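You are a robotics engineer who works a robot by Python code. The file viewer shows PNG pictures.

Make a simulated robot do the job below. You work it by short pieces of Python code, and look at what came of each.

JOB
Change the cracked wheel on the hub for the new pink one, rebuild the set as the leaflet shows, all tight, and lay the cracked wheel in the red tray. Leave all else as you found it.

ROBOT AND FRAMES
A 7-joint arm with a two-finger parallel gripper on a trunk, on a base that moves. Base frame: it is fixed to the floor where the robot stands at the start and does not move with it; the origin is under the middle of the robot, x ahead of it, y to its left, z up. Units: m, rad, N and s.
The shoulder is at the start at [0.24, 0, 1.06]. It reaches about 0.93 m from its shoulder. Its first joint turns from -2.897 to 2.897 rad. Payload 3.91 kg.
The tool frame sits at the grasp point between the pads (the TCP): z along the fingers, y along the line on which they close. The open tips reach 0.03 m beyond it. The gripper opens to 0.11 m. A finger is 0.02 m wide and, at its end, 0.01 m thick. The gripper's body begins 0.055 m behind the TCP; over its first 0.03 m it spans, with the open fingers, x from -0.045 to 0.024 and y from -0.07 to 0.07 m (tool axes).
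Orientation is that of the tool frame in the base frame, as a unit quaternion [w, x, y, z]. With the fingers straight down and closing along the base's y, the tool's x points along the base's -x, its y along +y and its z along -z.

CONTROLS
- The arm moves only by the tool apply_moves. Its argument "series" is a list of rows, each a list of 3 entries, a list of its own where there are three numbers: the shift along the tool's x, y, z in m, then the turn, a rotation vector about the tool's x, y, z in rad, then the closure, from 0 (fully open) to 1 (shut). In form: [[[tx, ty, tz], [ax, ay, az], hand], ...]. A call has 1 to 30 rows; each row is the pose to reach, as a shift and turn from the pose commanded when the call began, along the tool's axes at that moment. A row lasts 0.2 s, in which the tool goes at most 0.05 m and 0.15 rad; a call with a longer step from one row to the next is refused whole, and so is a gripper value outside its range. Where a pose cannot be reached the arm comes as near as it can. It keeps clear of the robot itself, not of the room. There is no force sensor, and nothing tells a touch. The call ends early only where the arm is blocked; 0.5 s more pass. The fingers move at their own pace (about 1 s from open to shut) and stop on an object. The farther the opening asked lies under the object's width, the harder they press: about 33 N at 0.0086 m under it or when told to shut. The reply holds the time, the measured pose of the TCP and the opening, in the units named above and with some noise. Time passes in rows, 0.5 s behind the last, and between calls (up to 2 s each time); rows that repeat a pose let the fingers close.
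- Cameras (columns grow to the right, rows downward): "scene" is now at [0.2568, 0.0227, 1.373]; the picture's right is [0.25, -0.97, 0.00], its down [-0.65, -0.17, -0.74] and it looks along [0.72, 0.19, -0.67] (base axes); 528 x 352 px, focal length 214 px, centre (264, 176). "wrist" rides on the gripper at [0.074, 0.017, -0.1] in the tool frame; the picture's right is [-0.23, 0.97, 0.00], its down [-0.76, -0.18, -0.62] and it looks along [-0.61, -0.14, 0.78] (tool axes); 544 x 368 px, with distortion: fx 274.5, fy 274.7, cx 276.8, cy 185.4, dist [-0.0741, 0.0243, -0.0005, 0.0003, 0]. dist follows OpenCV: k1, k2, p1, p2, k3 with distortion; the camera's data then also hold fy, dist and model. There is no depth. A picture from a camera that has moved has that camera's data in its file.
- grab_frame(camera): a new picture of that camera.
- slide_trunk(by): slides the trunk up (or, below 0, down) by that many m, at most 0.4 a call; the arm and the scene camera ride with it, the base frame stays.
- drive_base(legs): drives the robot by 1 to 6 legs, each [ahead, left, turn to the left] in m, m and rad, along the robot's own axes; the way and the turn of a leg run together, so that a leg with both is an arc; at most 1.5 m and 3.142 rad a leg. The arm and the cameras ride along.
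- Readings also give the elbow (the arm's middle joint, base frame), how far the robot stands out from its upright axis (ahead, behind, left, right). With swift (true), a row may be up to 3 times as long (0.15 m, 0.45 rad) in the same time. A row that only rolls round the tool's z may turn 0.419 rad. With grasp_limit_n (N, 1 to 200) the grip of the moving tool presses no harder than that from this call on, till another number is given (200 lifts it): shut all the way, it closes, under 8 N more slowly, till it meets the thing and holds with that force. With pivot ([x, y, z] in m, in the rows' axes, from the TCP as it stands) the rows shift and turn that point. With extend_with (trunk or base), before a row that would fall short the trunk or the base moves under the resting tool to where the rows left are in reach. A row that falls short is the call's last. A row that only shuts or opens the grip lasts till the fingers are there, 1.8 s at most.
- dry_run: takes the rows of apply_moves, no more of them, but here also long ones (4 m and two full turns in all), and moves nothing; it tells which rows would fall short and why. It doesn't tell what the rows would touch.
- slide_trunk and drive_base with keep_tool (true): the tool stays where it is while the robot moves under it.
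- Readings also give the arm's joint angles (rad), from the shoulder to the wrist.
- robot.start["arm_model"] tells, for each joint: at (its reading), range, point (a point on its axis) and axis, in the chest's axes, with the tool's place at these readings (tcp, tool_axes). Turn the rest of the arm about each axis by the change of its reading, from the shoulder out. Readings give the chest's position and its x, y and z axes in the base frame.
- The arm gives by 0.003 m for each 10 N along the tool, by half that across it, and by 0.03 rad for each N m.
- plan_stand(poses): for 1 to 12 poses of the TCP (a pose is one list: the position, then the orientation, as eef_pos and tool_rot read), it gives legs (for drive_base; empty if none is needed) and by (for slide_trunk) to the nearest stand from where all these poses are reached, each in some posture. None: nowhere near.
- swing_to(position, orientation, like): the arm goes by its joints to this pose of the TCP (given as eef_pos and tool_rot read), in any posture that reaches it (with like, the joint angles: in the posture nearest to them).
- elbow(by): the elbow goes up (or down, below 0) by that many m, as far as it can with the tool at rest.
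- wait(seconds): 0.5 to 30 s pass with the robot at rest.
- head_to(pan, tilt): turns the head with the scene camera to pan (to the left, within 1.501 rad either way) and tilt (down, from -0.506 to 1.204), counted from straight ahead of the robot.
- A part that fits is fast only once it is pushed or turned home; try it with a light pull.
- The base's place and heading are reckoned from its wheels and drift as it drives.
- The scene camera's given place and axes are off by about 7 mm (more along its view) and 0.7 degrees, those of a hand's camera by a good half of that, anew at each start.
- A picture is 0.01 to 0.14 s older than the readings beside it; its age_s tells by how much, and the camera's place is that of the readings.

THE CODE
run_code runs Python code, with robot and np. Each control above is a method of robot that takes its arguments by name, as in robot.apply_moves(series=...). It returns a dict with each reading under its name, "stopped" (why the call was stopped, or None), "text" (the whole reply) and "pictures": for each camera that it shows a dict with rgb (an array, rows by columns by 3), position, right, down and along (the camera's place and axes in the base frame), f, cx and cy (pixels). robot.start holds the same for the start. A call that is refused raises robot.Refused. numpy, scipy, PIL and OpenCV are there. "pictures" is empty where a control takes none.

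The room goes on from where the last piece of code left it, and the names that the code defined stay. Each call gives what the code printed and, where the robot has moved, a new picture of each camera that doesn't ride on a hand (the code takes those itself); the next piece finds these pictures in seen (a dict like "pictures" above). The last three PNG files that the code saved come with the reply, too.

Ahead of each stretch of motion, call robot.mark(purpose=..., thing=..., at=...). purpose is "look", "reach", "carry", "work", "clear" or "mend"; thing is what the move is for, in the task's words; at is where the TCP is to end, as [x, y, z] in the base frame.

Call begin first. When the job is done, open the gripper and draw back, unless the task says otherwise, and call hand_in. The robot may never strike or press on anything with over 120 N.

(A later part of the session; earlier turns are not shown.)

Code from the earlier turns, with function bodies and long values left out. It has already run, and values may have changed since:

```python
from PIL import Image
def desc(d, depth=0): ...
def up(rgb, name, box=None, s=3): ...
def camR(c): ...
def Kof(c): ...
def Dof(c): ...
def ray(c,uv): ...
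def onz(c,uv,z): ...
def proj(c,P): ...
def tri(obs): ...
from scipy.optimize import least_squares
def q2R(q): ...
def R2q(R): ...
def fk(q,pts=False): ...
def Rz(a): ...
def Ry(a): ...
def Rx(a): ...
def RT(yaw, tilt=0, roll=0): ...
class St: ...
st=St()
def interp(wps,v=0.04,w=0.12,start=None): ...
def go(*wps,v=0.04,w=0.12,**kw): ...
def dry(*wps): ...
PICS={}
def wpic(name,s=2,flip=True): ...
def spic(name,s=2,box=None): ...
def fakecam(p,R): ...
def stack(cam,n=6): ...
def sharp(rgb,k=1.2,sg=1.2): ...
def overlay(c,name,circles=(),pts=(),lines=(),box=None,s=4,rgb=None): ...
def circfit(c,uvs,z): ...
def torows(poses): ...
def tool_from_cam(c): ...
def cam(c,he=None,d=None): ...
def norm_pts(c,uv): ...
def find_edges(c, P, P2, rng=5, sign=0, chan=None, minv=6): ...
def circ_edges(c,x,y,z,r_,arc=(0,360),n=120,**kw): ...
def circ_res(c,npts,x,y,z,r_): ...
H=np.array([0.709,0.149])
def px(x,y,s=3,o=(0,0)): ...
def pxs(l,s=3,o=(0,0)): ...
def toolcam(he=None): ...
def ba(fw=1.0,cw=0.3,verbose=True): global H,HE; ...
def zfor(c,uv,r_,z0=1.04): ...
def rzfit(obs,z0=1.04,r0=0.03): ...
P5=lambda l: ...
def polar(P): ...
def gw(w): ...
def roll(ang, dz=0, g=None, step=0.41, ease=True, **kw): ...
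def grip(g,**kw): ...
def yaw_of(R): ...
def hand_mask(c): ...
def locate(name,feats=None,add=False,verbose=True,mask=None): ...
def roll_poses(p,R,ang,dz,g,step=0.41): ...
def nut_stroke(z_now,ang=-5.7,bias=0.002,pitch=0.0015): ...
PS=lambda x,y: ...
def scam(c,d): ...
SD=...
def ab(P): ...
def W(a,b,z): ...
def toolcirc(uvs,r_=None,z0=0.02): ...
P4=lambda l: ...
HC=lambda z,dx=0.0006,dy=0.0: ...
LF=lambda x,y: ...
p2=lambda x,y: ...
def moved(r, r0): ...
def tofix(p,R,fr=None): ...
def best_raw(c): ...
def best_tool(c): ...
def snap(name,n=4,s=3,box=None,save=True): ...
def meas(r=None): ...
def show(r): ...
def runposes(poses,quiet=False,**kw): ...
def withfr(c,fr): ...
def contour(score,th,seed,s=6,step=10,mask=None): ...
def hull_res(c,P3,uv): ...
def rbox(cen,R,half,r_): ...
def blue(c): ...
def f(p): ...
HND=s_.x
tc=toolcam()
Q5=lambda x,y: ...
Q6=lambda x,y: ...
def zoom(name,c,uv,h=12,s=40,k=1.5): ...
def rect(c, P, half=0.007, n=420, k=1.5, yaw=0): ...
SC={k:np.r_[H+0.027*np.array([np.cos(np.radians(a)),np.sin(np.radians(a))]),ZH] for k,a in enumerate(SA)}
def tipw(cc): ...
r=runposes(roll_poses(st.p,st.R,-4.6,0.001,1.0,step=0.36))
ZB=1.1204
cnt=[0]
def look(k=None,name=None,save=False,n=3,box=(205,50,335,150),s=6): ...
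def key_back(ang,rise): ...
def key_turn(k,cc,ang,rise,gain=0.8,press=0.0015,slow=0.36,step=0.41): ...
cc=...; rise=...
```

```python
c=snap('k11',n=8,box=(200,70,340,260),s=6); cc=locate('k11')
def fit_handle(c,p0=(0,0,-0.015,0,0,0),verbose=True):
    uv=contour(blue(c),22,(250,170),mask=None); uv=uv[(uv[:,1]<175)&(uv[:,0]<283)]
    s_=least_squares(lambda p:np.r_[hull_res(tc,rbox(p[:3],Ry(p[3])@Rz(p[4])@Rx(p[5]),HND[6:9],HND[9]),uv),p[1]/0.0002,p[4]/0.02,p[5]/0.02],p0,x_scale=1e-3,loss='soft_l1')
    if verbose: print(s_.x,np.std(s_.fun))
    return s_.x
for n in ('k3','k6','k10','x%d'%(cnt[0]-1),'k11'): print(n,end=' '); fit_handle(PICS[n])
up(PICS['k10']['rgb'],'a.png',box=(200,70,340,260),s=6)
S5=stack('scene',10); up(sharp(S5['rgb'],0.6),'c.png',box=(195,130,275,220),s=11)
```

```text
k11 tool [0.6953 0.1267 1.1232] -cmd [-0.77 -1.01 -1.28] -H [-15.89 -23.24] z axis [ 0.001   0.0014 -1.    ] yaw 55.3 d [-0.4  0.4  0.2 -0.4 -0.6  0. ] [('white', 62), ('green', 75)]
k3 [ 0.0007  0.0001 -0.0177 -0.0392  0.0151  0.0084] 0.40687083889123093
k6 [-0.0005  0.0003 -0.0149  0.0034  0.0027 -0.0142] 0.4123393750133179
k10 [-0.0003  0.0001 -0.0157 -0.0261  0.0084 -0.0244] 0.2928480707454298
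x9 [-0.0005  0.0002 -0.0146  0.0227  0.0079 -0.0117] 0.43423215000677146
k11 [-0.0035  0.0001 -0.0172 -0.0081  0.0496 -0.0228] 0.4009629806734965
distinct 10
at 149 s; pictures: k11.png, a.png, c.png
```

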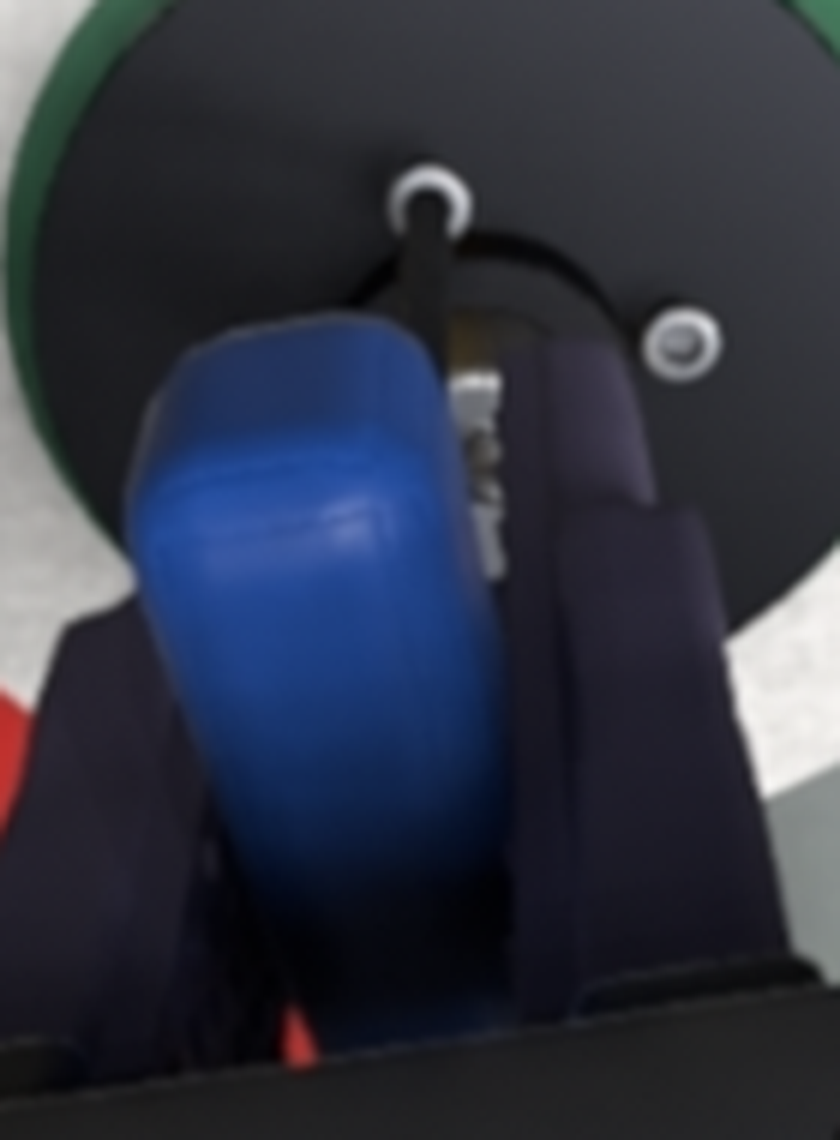

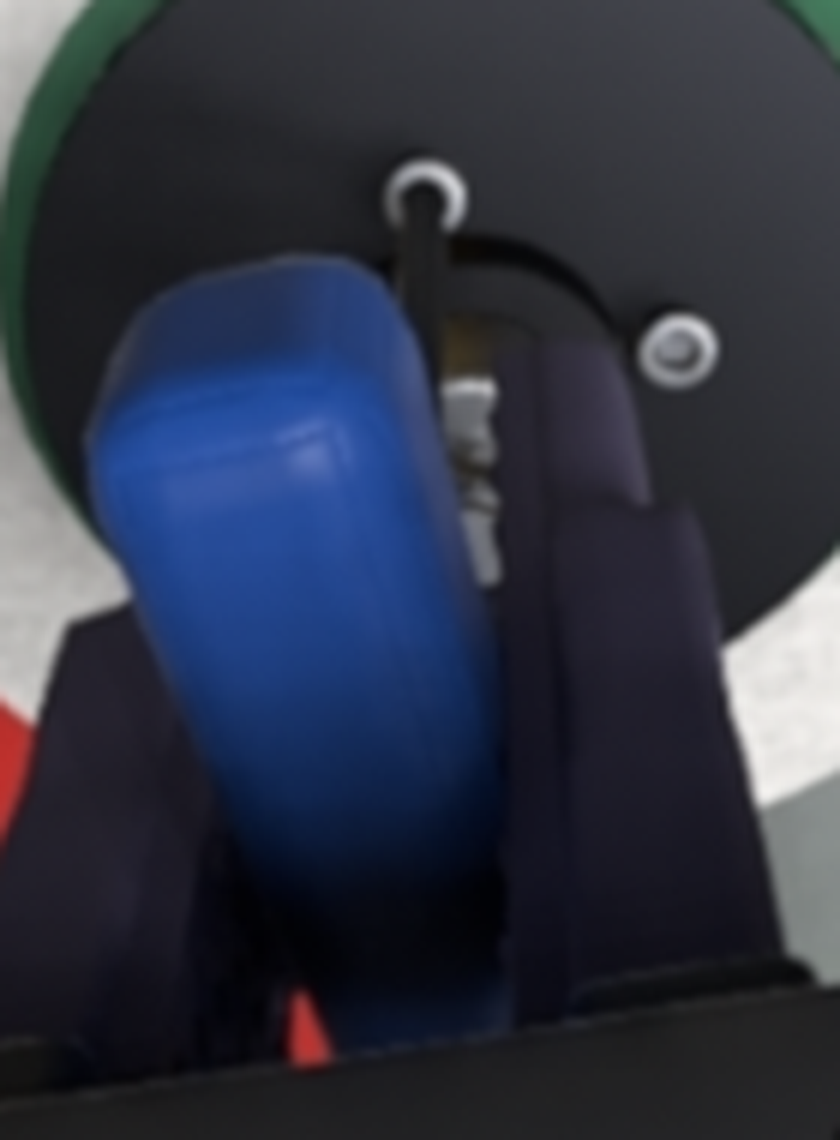

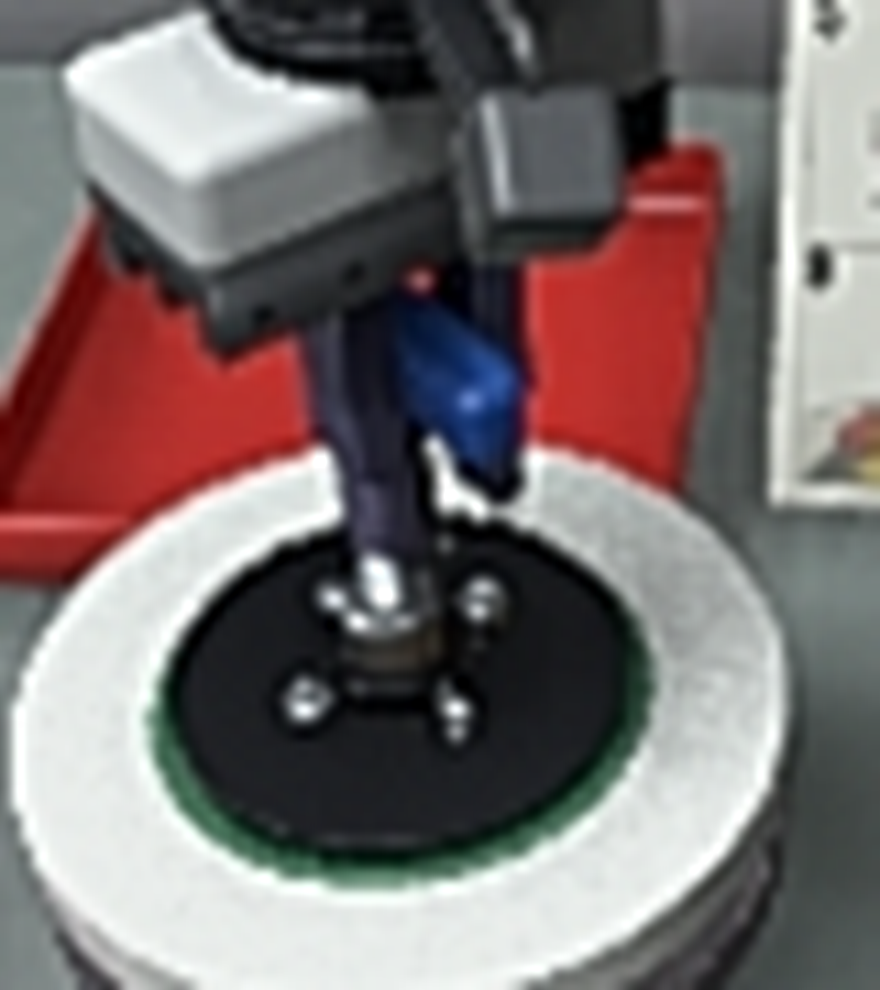

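```python
r=go((None,st.R@Rz(0.09),1.0),(st.p+[0,0,0.009],None,1.0,0.003))
c=snap('k12',n=8,box=(235,70,305,150),s=12); cc=locate('k12'); fit_handle(c)
```

```text
t 149.8 pos [0.6961 0.127  1.1332] err_mm [ 0.  -0.8 -0.3] rot err [ 0.003 -0.001  0.006] w 0.0174 stop None q [0.534, 1.826, -1.241, 1.915, -1.213, 1.778, -2.569]
k12 tool [0.695  0.1275 1.133 ] -cmd [-1.01 -0.27 -0.49] -H [-16.13 -22.5 ] z axis [ 0.0006  0.0032 -1.    ] yaw 50.98 d [-0.7  0.1 -0.4  0.1 -0.2  0. ] [('white', 61), ('green', 76)]
[-0.0031  0.0002 -0.0166  0.0107  0.0176 -0.0119] 0.32205652252674616
at 150 s; pictures: scene, k12.png
```

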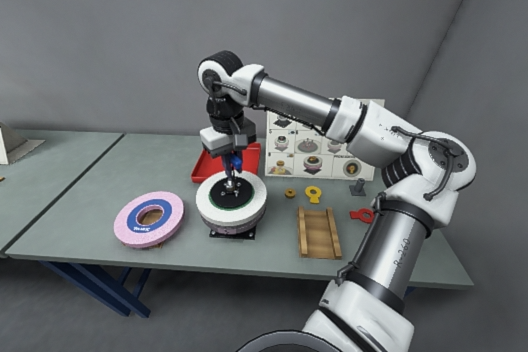

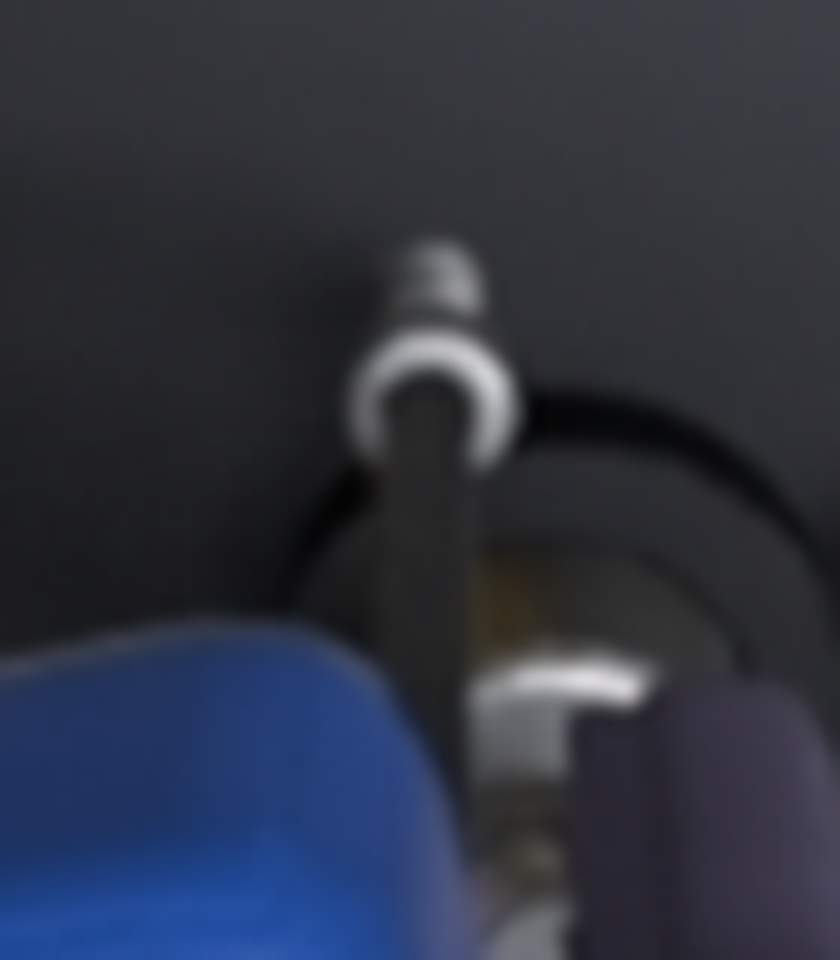

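```python
names=[n for n in PICS if n.startswith('x')]; print(names)
ims=[np.array(Image.fromarray(PICS[n]['rgb']).crop((250,80,292,125)).resize((336,360),Image.BICUBIC)) for n in names+['b','k12']]
while len(ims)%4: ims.append(ims[0]*0)
Image.fromarray(np.vstack([np.hstack(ims[i:i+4]) for i in range(0,len(ims),4)])).save('a.png')
c5_=cam(PICS['r5']); a=PICS['r5']['rgb'].astype(float).mean(2); uv=contour(-a,-75,p2(234.5,369),step=4); print(circfit(c5_,uv,0.8935))
up(sharp(PICS['r5']['rgb'],0.8),'b.png',box=(100,168,136,200),s=24)
```

```text
['x3', 'x5', 'x7', 'x9']
(array([ 0.7505, -0.2763,  0.0032]), np.float64(0.00011533165663744904))
at 150 s; pictures: a.png, b.png
```

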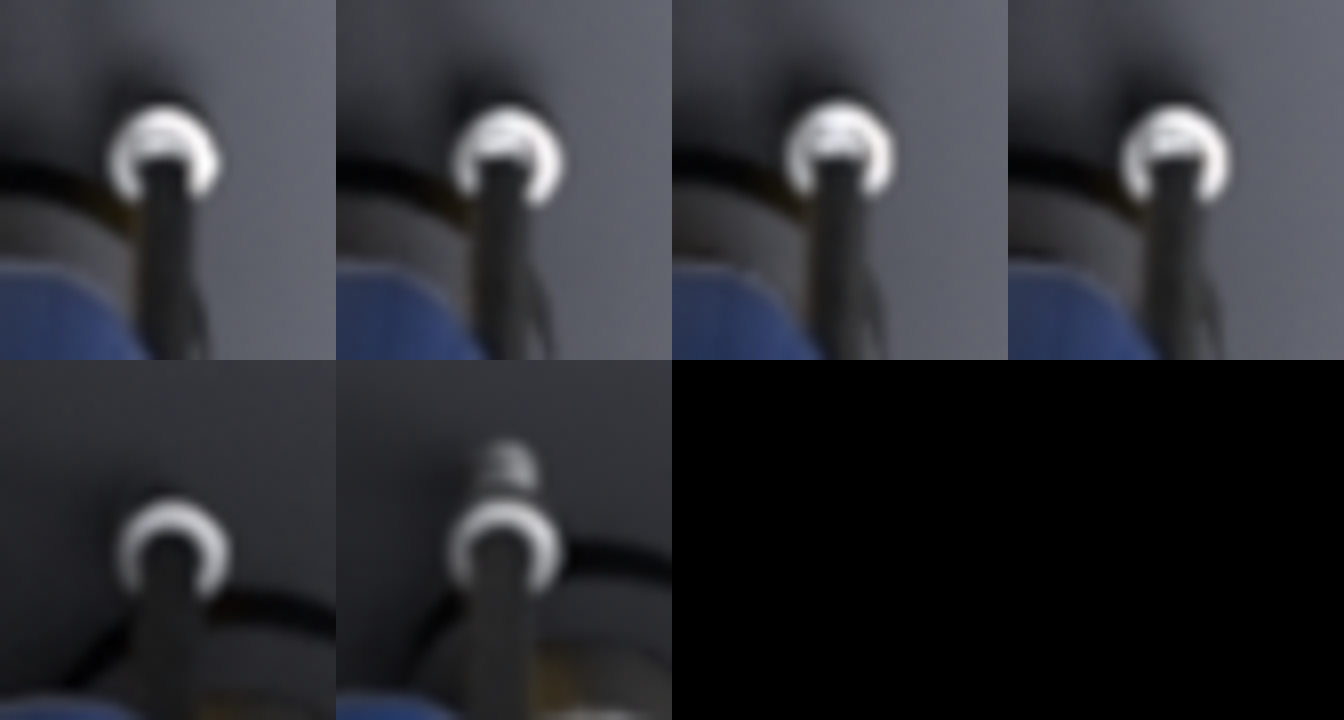

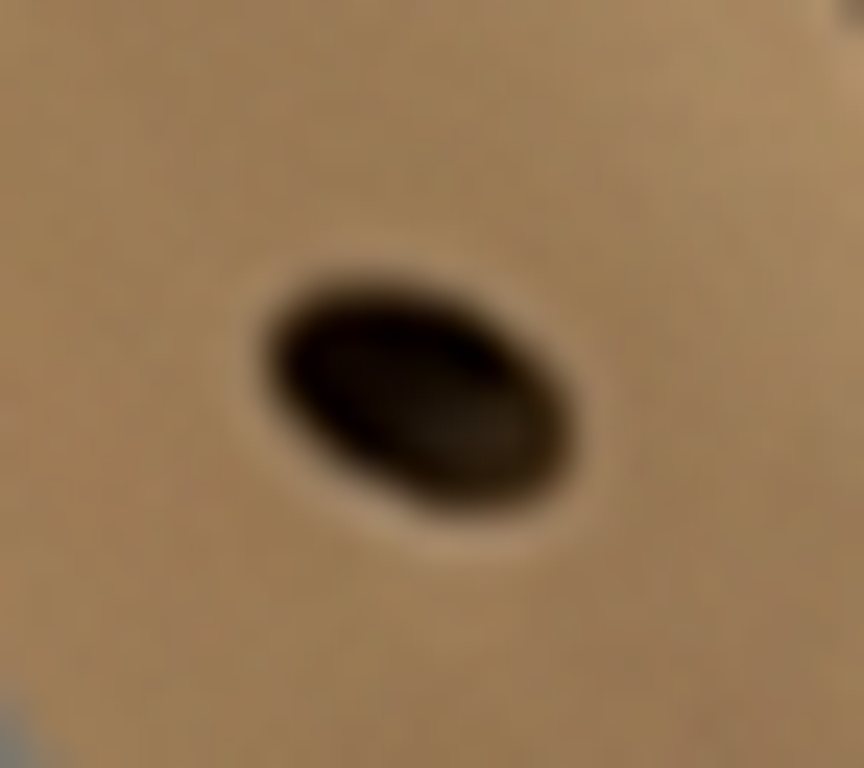

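```python
robot.mark(purpose='carry',thing='first flange screw to the screw strip',at=W(-0.037,-0.4255,1.0).tolist())
r=go((st.p+[0,0,0.016],None,1.0,0.004))
c=snap('k13',n=8,box=(235,65,305,145),s=12); cc=locate('k13'); fit_handle(c)
S5=stack('scene',10); up(sharp(S5['rgb'],0.6),'c.png',box=(205,150,265,210),s=16)
```

```text
t 150.8 pos [0.6958 0.1265 1.1489] err_mm [-0.3 -1.3 -0.6] rot err [ 0.003 -0.001  0.006] w 0.0174 stop None q [0.531, 1.845, -1.218, 1.894, -1.19, 1.799, -2.571]
k13 tool [0.6945 0.1273 1.1486] -cmd [-1.52 -0.42 -0.91] -H [-16.63 -22.65] z axis [-0.0005  0.0029 -1.    ] yaw 50.9 d [-0.8  0.2  0.1 -0.1 -0.8  0. ] [('white', 63), ('green', 77)]
[-0.003   0.0001 -0.0165  0.0279  0.0228 -0.01  ] 0.38476735202644213
distinct 10
at 151 s; pictures: scene, k13.png, c.png
```

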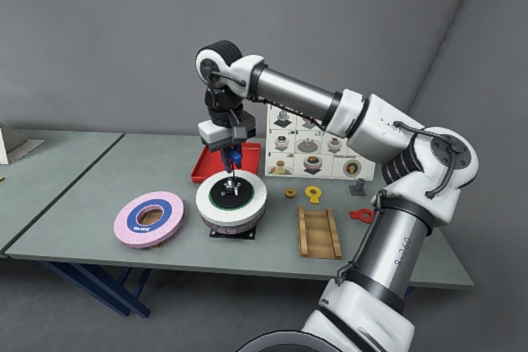

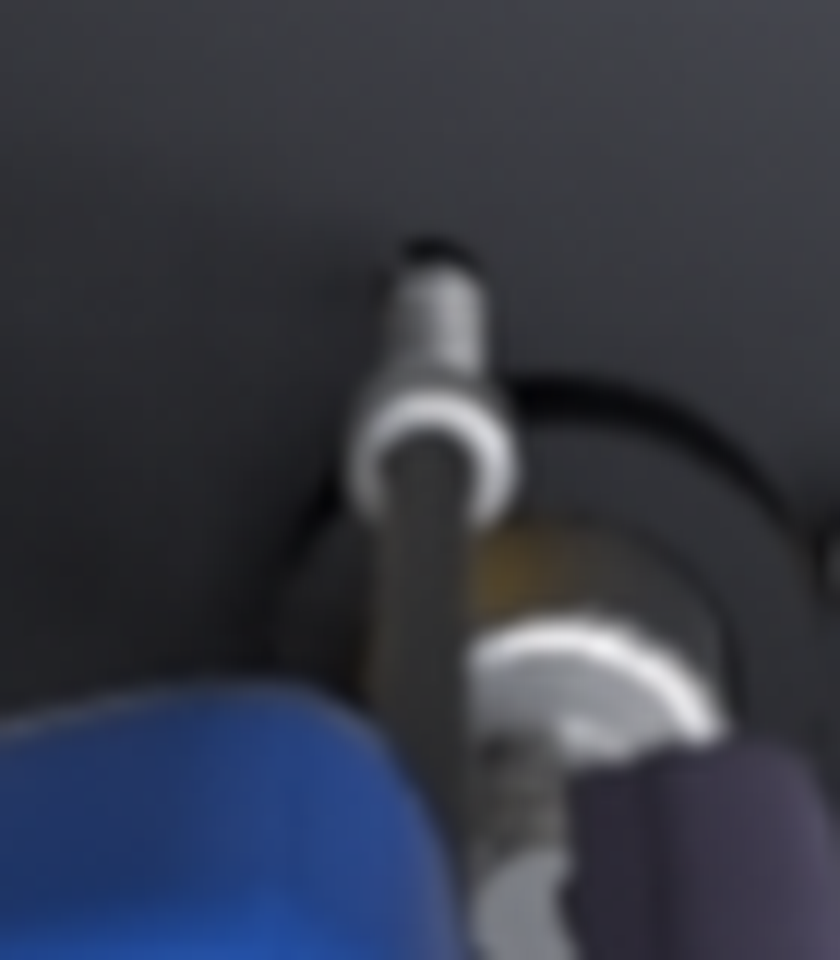

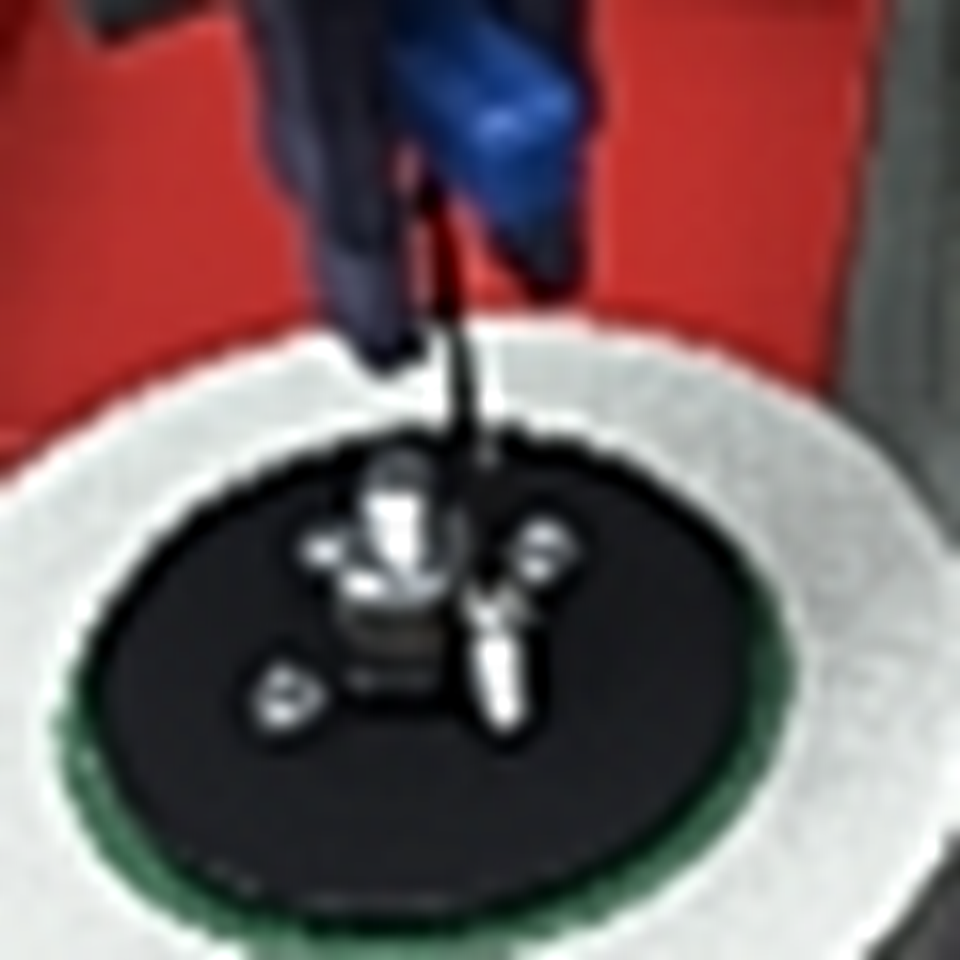

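```python
uvt=px(436,303,12,(235,65)); uvh=px(434,462,12,(235,65))
for z in (0.121,0.126,0.131): print(onz(tc,uvt,z))
print(onz(tc,uvh,0.095), cc['tR'].T@(np.r_[SC[0][:2],1.018]-cc['tp']))
HOLE={i:W(-0.0368,-0.426-0.036*i,0.8938) for i in range(4)}
RS=RT(-8)
wps=[(st.p+[0,0,0.012],None,1.0,0.006),(W(-0.025,-0.05,1.165),RT(45),1.0,0.02),(W(-0.035,-0.16,1.16),RT(30),1.0,0.03),(W(-0.0368,-0.40,1.07),RS,1.0,0.035),(HOLE[0]+[0,0,0.126+0.012],RS,1.0,0.015)]
dry(*wps)
r=go(*wps)
c=snap('s1',n=8,box=(205,30,335,150),s=8); print(r['text'].split('\n')[6])
```

```text
[ 0.0008 -0.0002  0.121 ]
[-0.0009 -0.0006  0.126 ]
[-0.0025 -0.0011  0.131 ]
[-0.0001  0.      0.095 ] [-0.0009 -0.0011  0.1306]
every row is in reach
t 155.8 pos [ 0.7521 -0.2776  1.0286] err_mm [ 0.6 -1.9 -3.2] rot err [ 0.     0.002 -0.   ] w 0.0173 stop None q [1.363, 1.714, -1.468, 1.829, -1.405, 1.635, -2.524]
joints allow a turn about the tool's z of: [3.665, -0.349]
at 156 s; pictures: scene, s1.png
```

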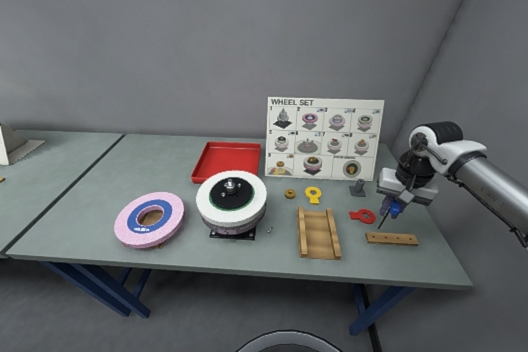

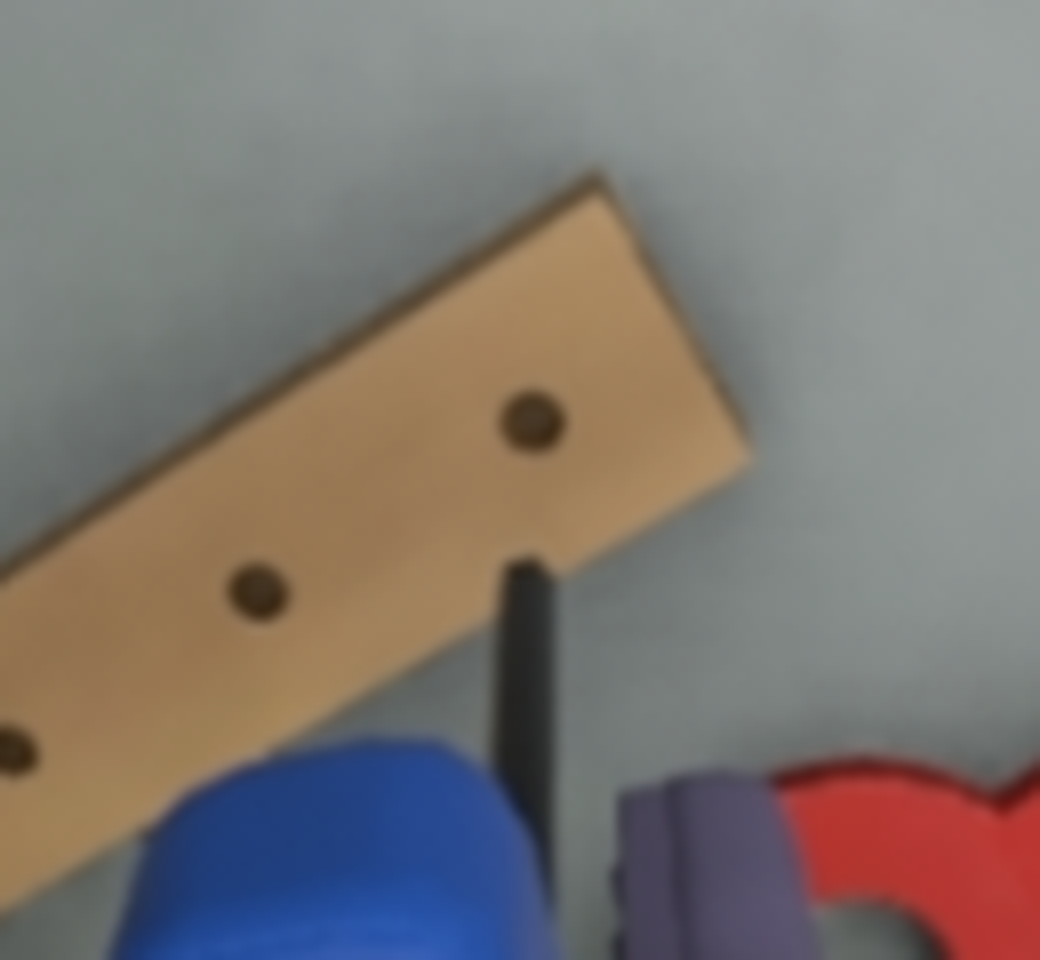

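```python
S6=stack('scene',12); PICS['S6']=S6; up(sharp(S6['rgb'],0.8),'c.png',box=(190,160,350,270),s=9)
cs=scam(S6,SD); print(ab(onz(cs,(269,229),0.884)))
TIPUV=px(529,589,8,(205,30))
for z in (0.097,0.098,0.099): print(onz(tc,TIPUV,z))
c=cam(PICS['s1'])
for u_ in [(533,421),(259,592),(12,750)]: print(ab(onz(c,px(*u_,8,(205,30)),0.8938)))
```

```text
distinct 12
[-0.0322 -0.1147  0.884 ]
[-0.0009 -0.0002  0.097 ]
[-0.0013 -0.0003  0.098 ]
[-0.0017 -0.0005  0.099 ]
[-0.0392 -0.427   0.8938]
[-0.039  -0.4624  0.8938]
[-0.0386 -0.4978  0.8938]
at 156 s; pictures: c.png
```

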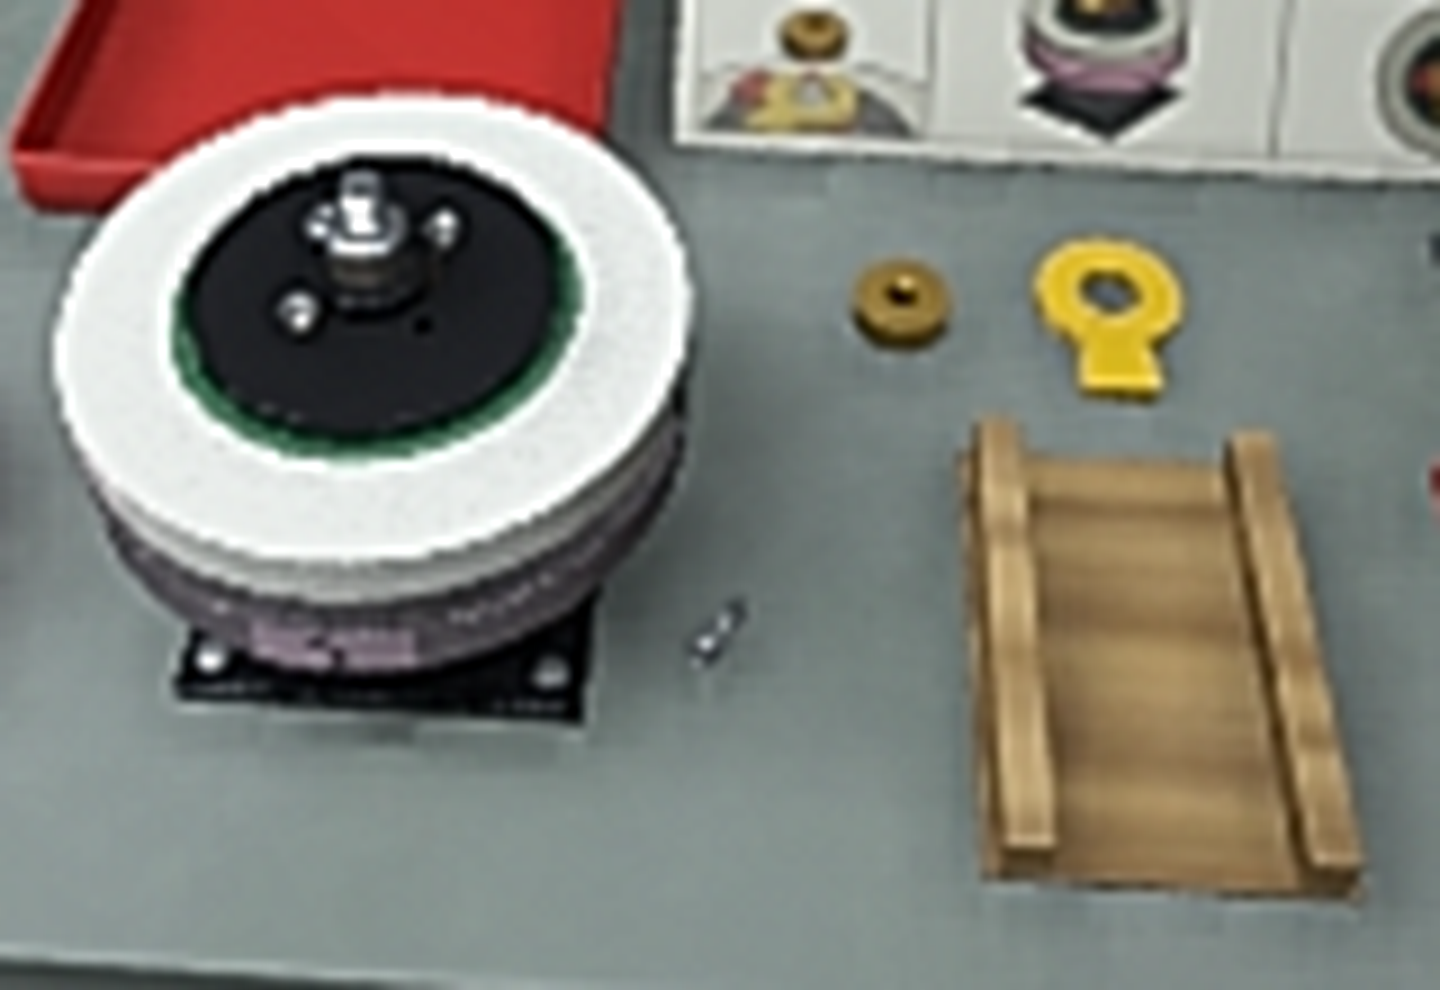

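```python
TIP=np.array([-0.0012,-0.0003,0.0978]); ZB=1.1204-0.0015
def roll_tip(p,R,ang,dz,step=0.41,ease=True):
    t=p+R@TIP; n=int(np.ceil(abs(ang)/step-1e-9))
    if abs(ang)>0.6 and ease: n+=1; wts=np.r_[0.45,np.ones(n-2),0.55]
    else: wts=np.ones(n)
    out=[]
    for s_ in np.cumsum(wts)/wts.sum():
        R1=R@Rz(ang*s_); out.append((t+[0,0,dz*s_]-R1@TIP,R1,1.0))
    return out
def key_back(ang,rise):
    ps=interp([(np.r_[st.p[:2],ZB+rise+0.0075],None,1.0,0.004)]); p,R,_=ps[-1]
    return runposes(ps+roll_tip(p,R,ang,0),quiet=True)
def key_turn(k,cc,ang,rise,gain=0.8,press=0.0015,slow=0.36,step=0.41):
    d=(SC[k]-tipw(cc))[:2]*gain if cc is not None else np.zeros(2)
    ps=interp([(np.r_[st.p[:2]+d,ZB+rise+0.004],None,1.0,0.004),(np.r_[st.p[:2]+d,ZB+rise-press+0.0007],None,1.0,0.003)]); p,R,_=ps[-1]
    sg=np.sign(ang); ps+=roll_tip(p,R,sg*slow,0,step=0.125,ease=False); p,R,_=ps[-1]
    if abs(ang)>slow+1e-6: ps+=roll_tip(p,R,ang-sg*slow,-ang/2/np.pi*0.001,step=step)
    return runposes(ps,quiet=True)
def above(k,yaw,z): R=RT(yaw); p=SC[k]-R@TIP; return (np.r_[p[:2]+[0.0005,0.0008],z],R,1.0)
robot.mark(purpose='work',thing='loosen the other flange screws with the key',at=(SC[3]+[0,0,0.095]).tolist())
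wps=[(W(-0.03,-0.38,1.10),RT(-35),1.0),(W(0.0,-0.18,1.16),RT(-110),1.0),(W(0.015,-0.06,1.16),RT(-190),1.0),above(3,-250,1.14),above(3,-270,ZB+0.008)]
dry(*wps)
ps=interp(wps,w=0.149); print(len(ps))
r=runposes(ps); cc=look(3,'a',True); print(r['text'].split('\n')[6])
```

```text
every row is in reach
34
t 163.5 pos [0.7342 0.1327 1.1255] err_mm [ 0.6 -1.6 -1.4] rot err [-0.     0.003 -0.   ] w 0.0173 stop None q [0.532, 2.019, -1.443, 1.796, -1.105, 1.587, 2.866]
  screw 3 tip off [-0.09  0.39] rise 7.2 -cmd [-0.38 -0.31 -0.8 ] tilt [-2.1 -1. ] yaw lag 0.09 j7 2.866 w 0.0173
joints allow a turn about the tool's z of: [0.175, -5.934]
at 164 s; pictures: scene, a.png
```

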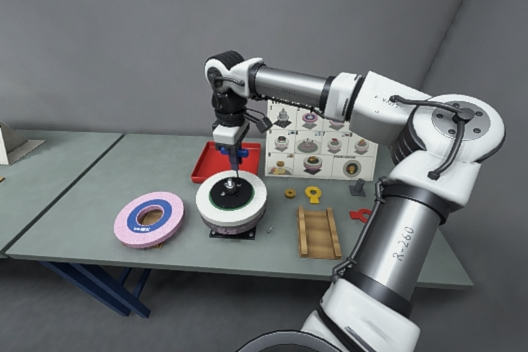

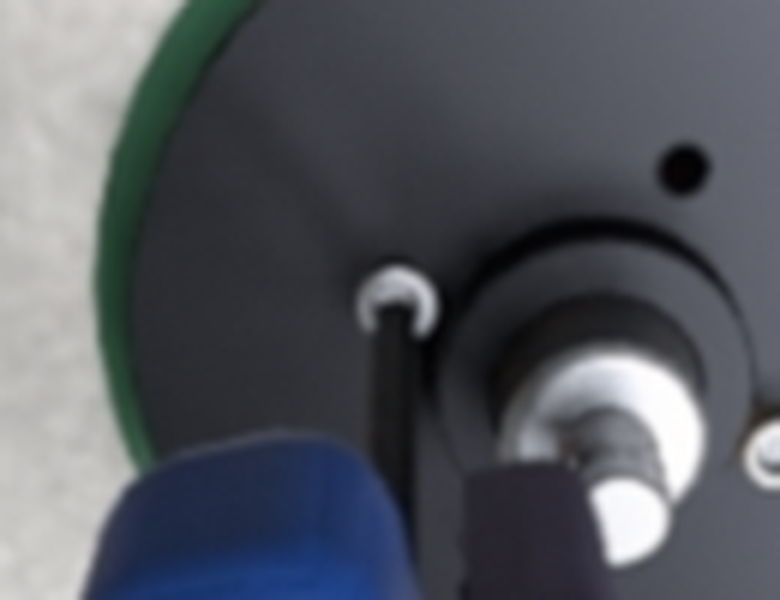

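```python
key_turn(3,cc,-1.1,0.0,slow=1.1); cc=look(3,'a',True)
if cc['tp'][2]-ZB<0.001:
    r=runposes(roll_tip(st.p,st.R,-4.55,0.0009,step=0.38),quiet=True); cc=look(3,'b',True); fit_handle(PICS['b'])
```

```text
screw 3 tip off [-0.41  0.3 ] rise 0.41 -cmd [-0.42 -0.37  1.21] tilt [-5.7  1.9] yaw lag -0.07 j7 1.82 w 0.0173
  screw 3 tip off [0.43 0.49] rise 1.17 -cmd [-1.2  -0.19  1.07] tilt [10.9  2. ] yaw lag 0.12 j7 -2.698 w 0.0173
[-0.0032 -0.     -0.018  -0.0552  0.0218  0.0027] 0.40387124894435017
at 169 s; pictures: scene, a.png, b.png
```

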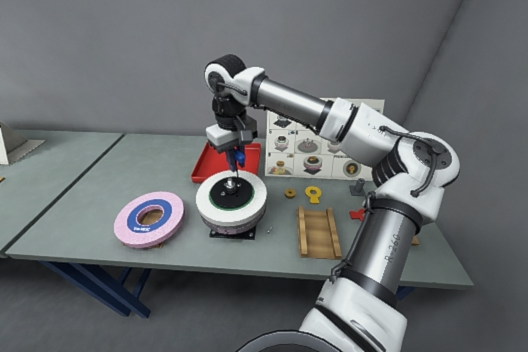

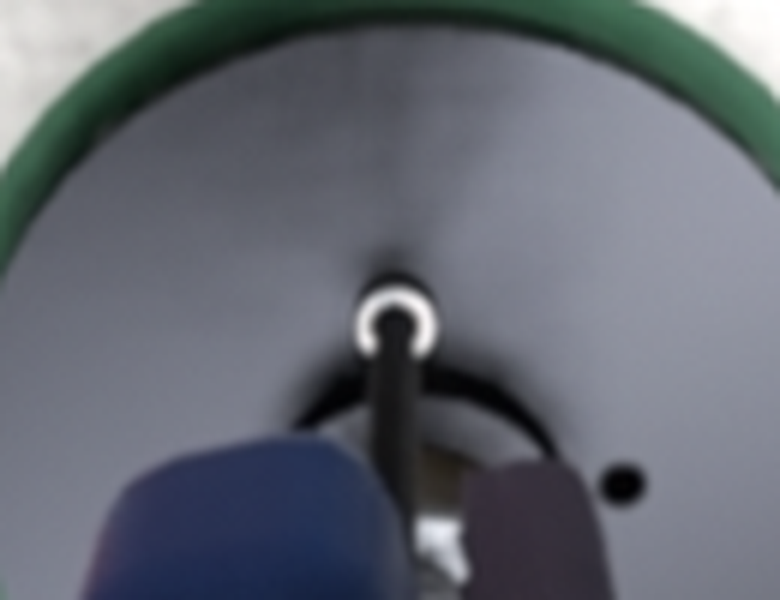

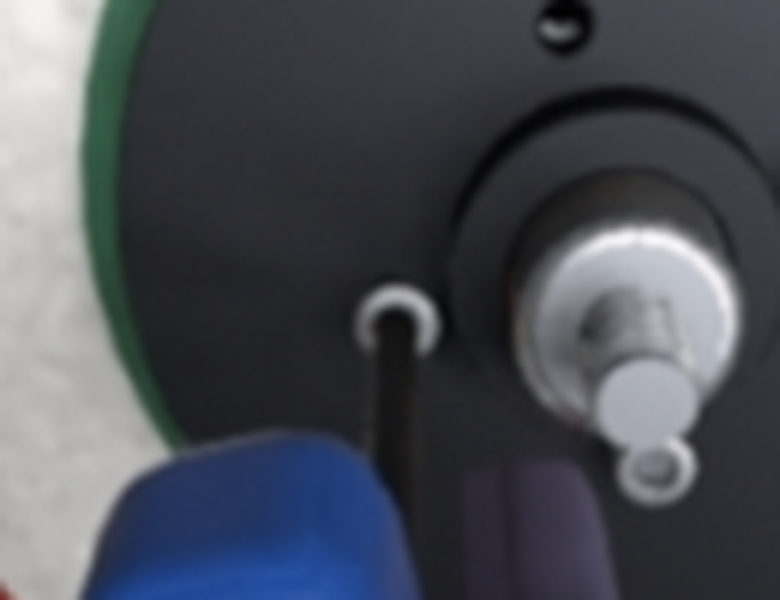

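```python
ZB+=0.0003
def strokes(k,rise,n,ang=-5.42,**kw):
    for i in range(n):
        key_back(-ang,rise); cc=look(k)
        key_turn(k,cc,ang,rise,**kw); cc=look(k,'b',True)
        new=cc['tp'][2]-ZB; d=new-rise
        if abs(d+np.sign(ang)*0.00083)>0.0004 or st.last['gripper_width']>0.0176: print('unexpected',d); return new,False
        rise=0.5*(new+rise-np.sign(ang)*0.000833)
    return rise,True
rise,ok=strokes(3,0.00087,3); print(rise,ok)
```

```text
screw 3 tip off [ 0.12 -0.31] rise 7.87 -cmd [-0.65 -0.73 -0.5 ] tilt [ 2.1 -0.8] yaw lag 0.05 j7 2.655 w 0.0173
  screw 3 tip off [0.29 0.33] rise 1.65 -cmd [-0.83 -0.21  0.72] tilt [ 6.8 -2.2] yaw lag 0.66 j7 -2.704 w 0.0173
  screw 3 tip off [-0.37  0.63] rise 8.1 -cmd [-0.32  0.1  -1.08] tilt [-5.3 -2.1] yaw lag 0.15 j7 2.658 w 0.0173
  screw 3 tip off [0.24 0.26] rise 2.48 -cmd [-1.23  0.07  0.74] tilt [ 7.2 -0.5] yaw lag 0.34 j7 -2.695 w 0.0173
  screw 3 tip off [0.13 0.22] rise 9.92 -cmd [-1.    0.23 -0.08] tilt [ 3.8 -2.6] yaw lag 0.19 j7 2.663 w 0.0173
  screw 3 tip off [0.27 0.31] rise 3.32 -cmd [-0.47  0.13  0.76] tilt [0.8 1.1] yaw lag 0.45 j7 -2.71 w 0.0173
0.0033240855553078232 True
at 195 s; pictures: scene, b.png
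```

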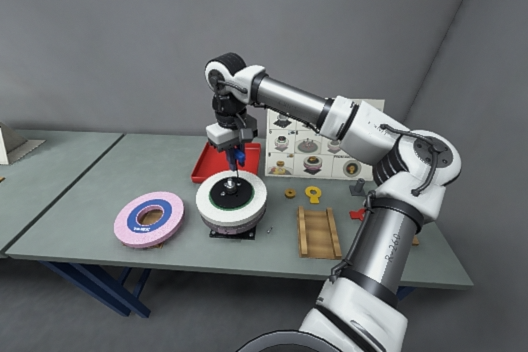

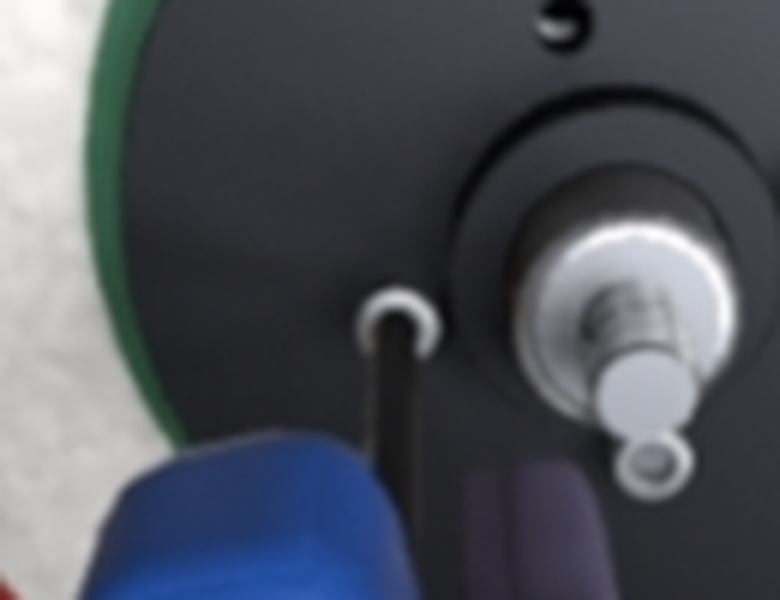

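```python
key_back(5.42,rise); cc=look(3)
key_turn(3,cc,-5.55,rise,press=0.001); cc=look(3,'b',True,n=8); fit_handle(PICS['b'])
```

```text
screw 3 tip off [-0.43 -0.03] rise 9.58 -cmd [-1.24 -0.15 -1.25] tilt [1.6 0.6] yaw lag 0.35 j7 2.66 w 0.0173
  screw 3 tip off [0.17 0.29] rise 3.96 -cmd [-1.33 -0.06  0.06] tilt [5.1 2.6] yaw lag 0.3 j7 -2.834 w 0.0173
[-0.0032 -0.     -0.018  -0.0575  0.0187  0.0036] 0.3975115661080101
at 203 s; pictures: scene, b.png
```

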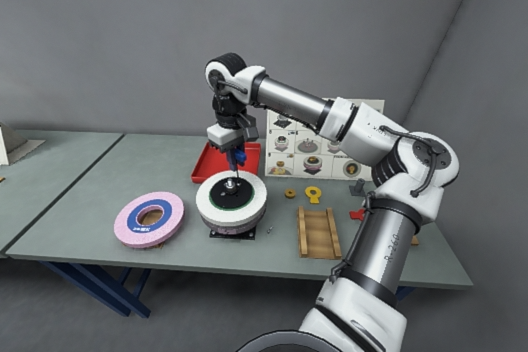

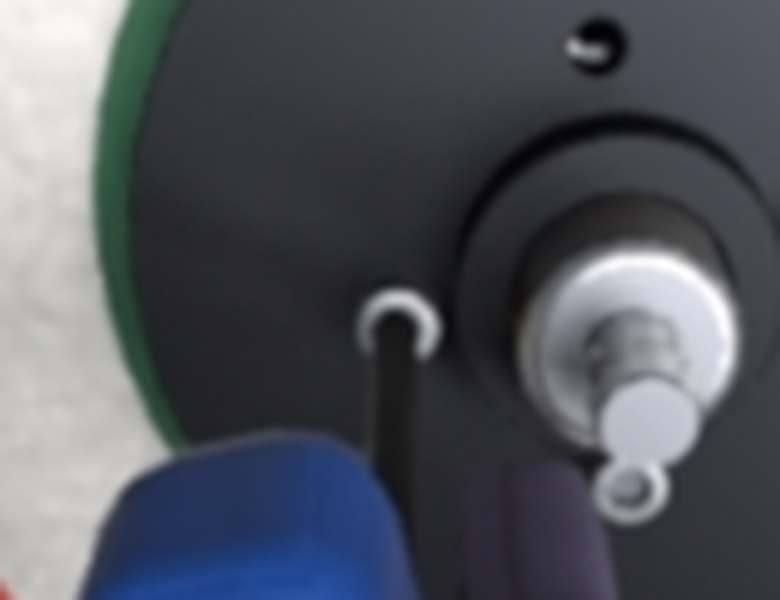

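```python
def unwrapped_yaw_to(target_j7=2.85): return target_j7-st.last['joint angles'][6]
def next_screw(k0,k1,ang,zl=0.0175,zend=0.008,check=True):
    if check:
        r=go((np.r_[st.p[:2],ZB+0.012],None,1.0,0.004),quiet=True); cc=look(k0,'a',True)
        # the head must have stayed down: its top ring shows beyond the tip
        return cc
def travel_key(k1,ang,zl=0.0175,zend=0.008,via=None):
    t0=st.p+st.R@TIP; t1=SC[k1]+[0.0005,0.0005,0]; n=int(np.ceil(abs(ang)/0.41))+1
    wts=np.r_[0.45,np.ones(n-2),0.55]; ps=[]; z0=st.p[2]
    for s_ in np.cumsum(wts)/wts.sum():
        R1=st.R@Rz(ang*s_); u_=np.clip((s_-0.1)/0.7,0,1)
        xy=t0[:2]+(t1[:2]-t0[:2])*u_
        rr=np.linalg.norm(xy-H); xy=H+(xy-H)*max(1,0.025/rr)
        z=np.interp(s_,[0,0.15,0.8,1],[z0,ZB+zl,ZB+zl,ZB+zend])
        ps.append((np.r_[xy-(R1@TIP)[:2],z],R1,1.0))
    return runposes(ps,quiet=True)
cc=next_screw(3,1,0)
```

```text
screw 3 tip off [0.15 0.31] rise 11.45 -cmd [-1.23 -0.   -0.55] tilt [3.8 2.2] yaw lag 0.17 j7 -2.834 w 0.0173
at 204 s; pictures: scene, a.png
```

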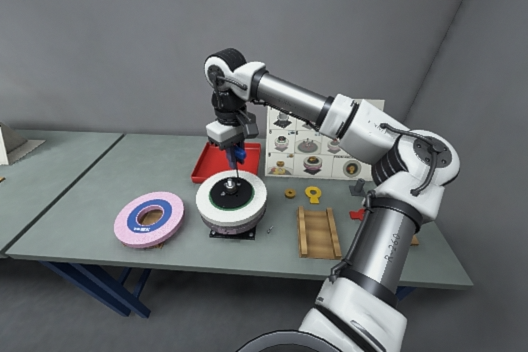

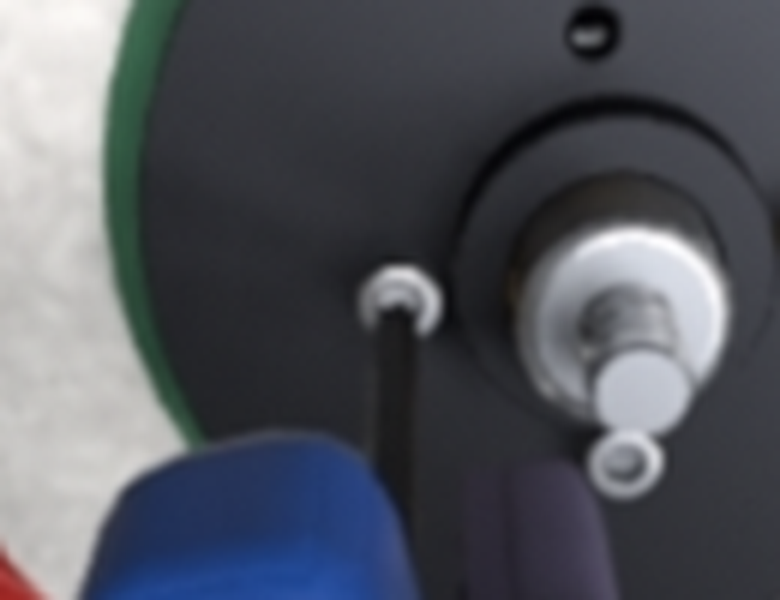

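```python
def run_out(k,ang_back):
    travel_key(k,ang_back); cc=look(k)
    j7=st.last['joint angles'][6]
    key_turn(k,cc,-1.1,0.0,slow=1.1); cc=look(k,'a',True)
    if cc['tp'][2]-ZB>0.001: print('not seated'); return None
    a=min(4.6,st.last['joint angles'][6]+2.72)
    runposes(roll_tip(st.p,st.R,-a,0.0009,step=0.38),quiet=True); cc=look(k,'b',True)
    rise,ok=strokes(k,cc['tp'][2]-ZB,3)
    if not ok: return None
    key_back(5.42,rise); cc=look(k)
    key_turn(k,cc,-5.55,rise,press=0.001); cc=look(k,'b',True,n=8)
    return next_screw(k,None,0)
cc=run_out(1,5.72)
```

```text
Traceback (most recent call last):
  File "code61", line 14, in <module>
    cc=run_out(1,5.72)
  File "code61", line 3, in run_out
    travel_key(k,ang_back); cc=look(k)
    ~~~~~~~~~~^^^^^^^^^^^^
  File "code60", line 17, in travel_key
    return runposes(ps,quiet=True)
  File "code36", line 31, in runposes
    r=robot.apply_moves(series=torows(ch),**kw)
Refused: row 2 steps farther than a row can; nothing moved
at 204 s; pictures: scene
```

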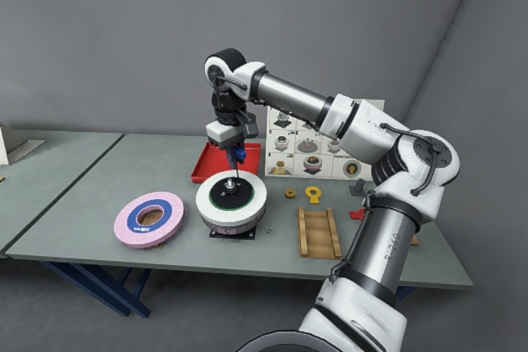

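```python
def travel_key(k1,ang,zl=0.016,zend=0.008):
    t0=st.p+st.R@TIP; t1=SC[k1]+[0.0005,0.0005,0]; ps=[]; sg=np.sign(ang)
    n=5
    for i,(u_,z) in enumerate(zip([0.03,0.3,0.65,0.95,1.0],[ZB+zl,ZB+zl,ZB+zl,ZB+zl-0.002,ZB+zend+0.001])):
        R1=st.R@Rz(sg*0.145*(i+1)); xy=t0[:2]+(t1[:2]-t0[:2])*u_
        rr=np.linalg.norm(xy-H); xy=H+(xy-H)*max(1,0.025/rr)
        ps.append((np.r_[xy-(R1@TIP)[:2],z],R1,1.0))
    p,R,_=ps[-1]; ps+=roll_tip(p,R,ang-sg*0.145*n,-0.001)
    return runposes(ps,quiet=True)
cc=run_out(1,5.72)
```

```text
screw 1 tip off [-0.06  1.16] rise 6.85 -cmd [-0.8   0.89 -1.15] tilt [ 2.4 -2.4] yaw lag -0.0 j7 2.873 w 0.0173
  screw 1 tip off [-0.12  0.09] rise 0.05 -cmd [-1.27  0.3   0.85] tilt [6.2 2.3] yaw lag 0.26 j7 1.82 w 0.0173
  screw 1 tip off [0.01 0.4 ] rise 0.6 -cmd [-1.03  0.58  0.5 ] tilt [5.1 2.4] yaw lag 0.35 j7 -2.697 w 0.0173
  screw 1 tip off [-0.63 -0.13] rise 6.85 -cmd [-1.23  0.6  -1.25] tilt [ 0.6 -3.1] yaw lag 0.27 j7 2.646 w 0.0173
  screw 1 tip off [-0.    0.49] rise 1.31 -cmd [-1.14  0.84  0.65] tilt [ 1.  -0.3] yaw lag 0.49 j7 -2.695 w 0.0173
  screw 1 tip off [ 0.26 -0.68] rise 7.72 -cmd [-1.17 -0.47 -1.16] tilt [3.9 1.2] yaw lag 0.05 j7 2.662 w 0.0173
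  screw 1 tip off [-0.09  0.28] rise 2.26 -cmd [-1.41  0.09  0.82] tilt [ 4.9 -0.4] yaw lag 0.5 j7 -2.705 w 0.0173
  screw 1 tip off [-0.61  0.2 ] rise 9.65 -cmd [-2.05  0.   -0.09] tilt [ 6.2 -0.2] yaw lag 0.18 j7 2.662 w 0.0173
  screw 1 tip off [-0.01  0.25] rise 3.07 -cmd [-1.38 -0.09  0.78] tilt [0.6 2.9] yaw lag 0.45 j7 -2.705 w 0.0173
  screw 1 tip off [0.33 0.23] rise 10.23 -cmd [-1.47  0.24 -0.34] tilt [ 4.9 -0.6] yaw lag 0.14 j7 2.667 w 0.0173
  screw 1 tip off [0.39 0.43] rise 3.6 -cmd [-0.93  0.99 -0.05] tilt [ 2.6 -4.5] yaw lag 0.02 j7 -2.822 w 0.0173
  screw 1 tip off [0.22 1.06] rise 10.91 -cmd [-0.99  1.69 -1.09] tilt [ 1.6 -5.1] yaw lag 0.06 j7 -2.824 w 0.0173
at 250 s; pictures: scene, b.png, a.png
```

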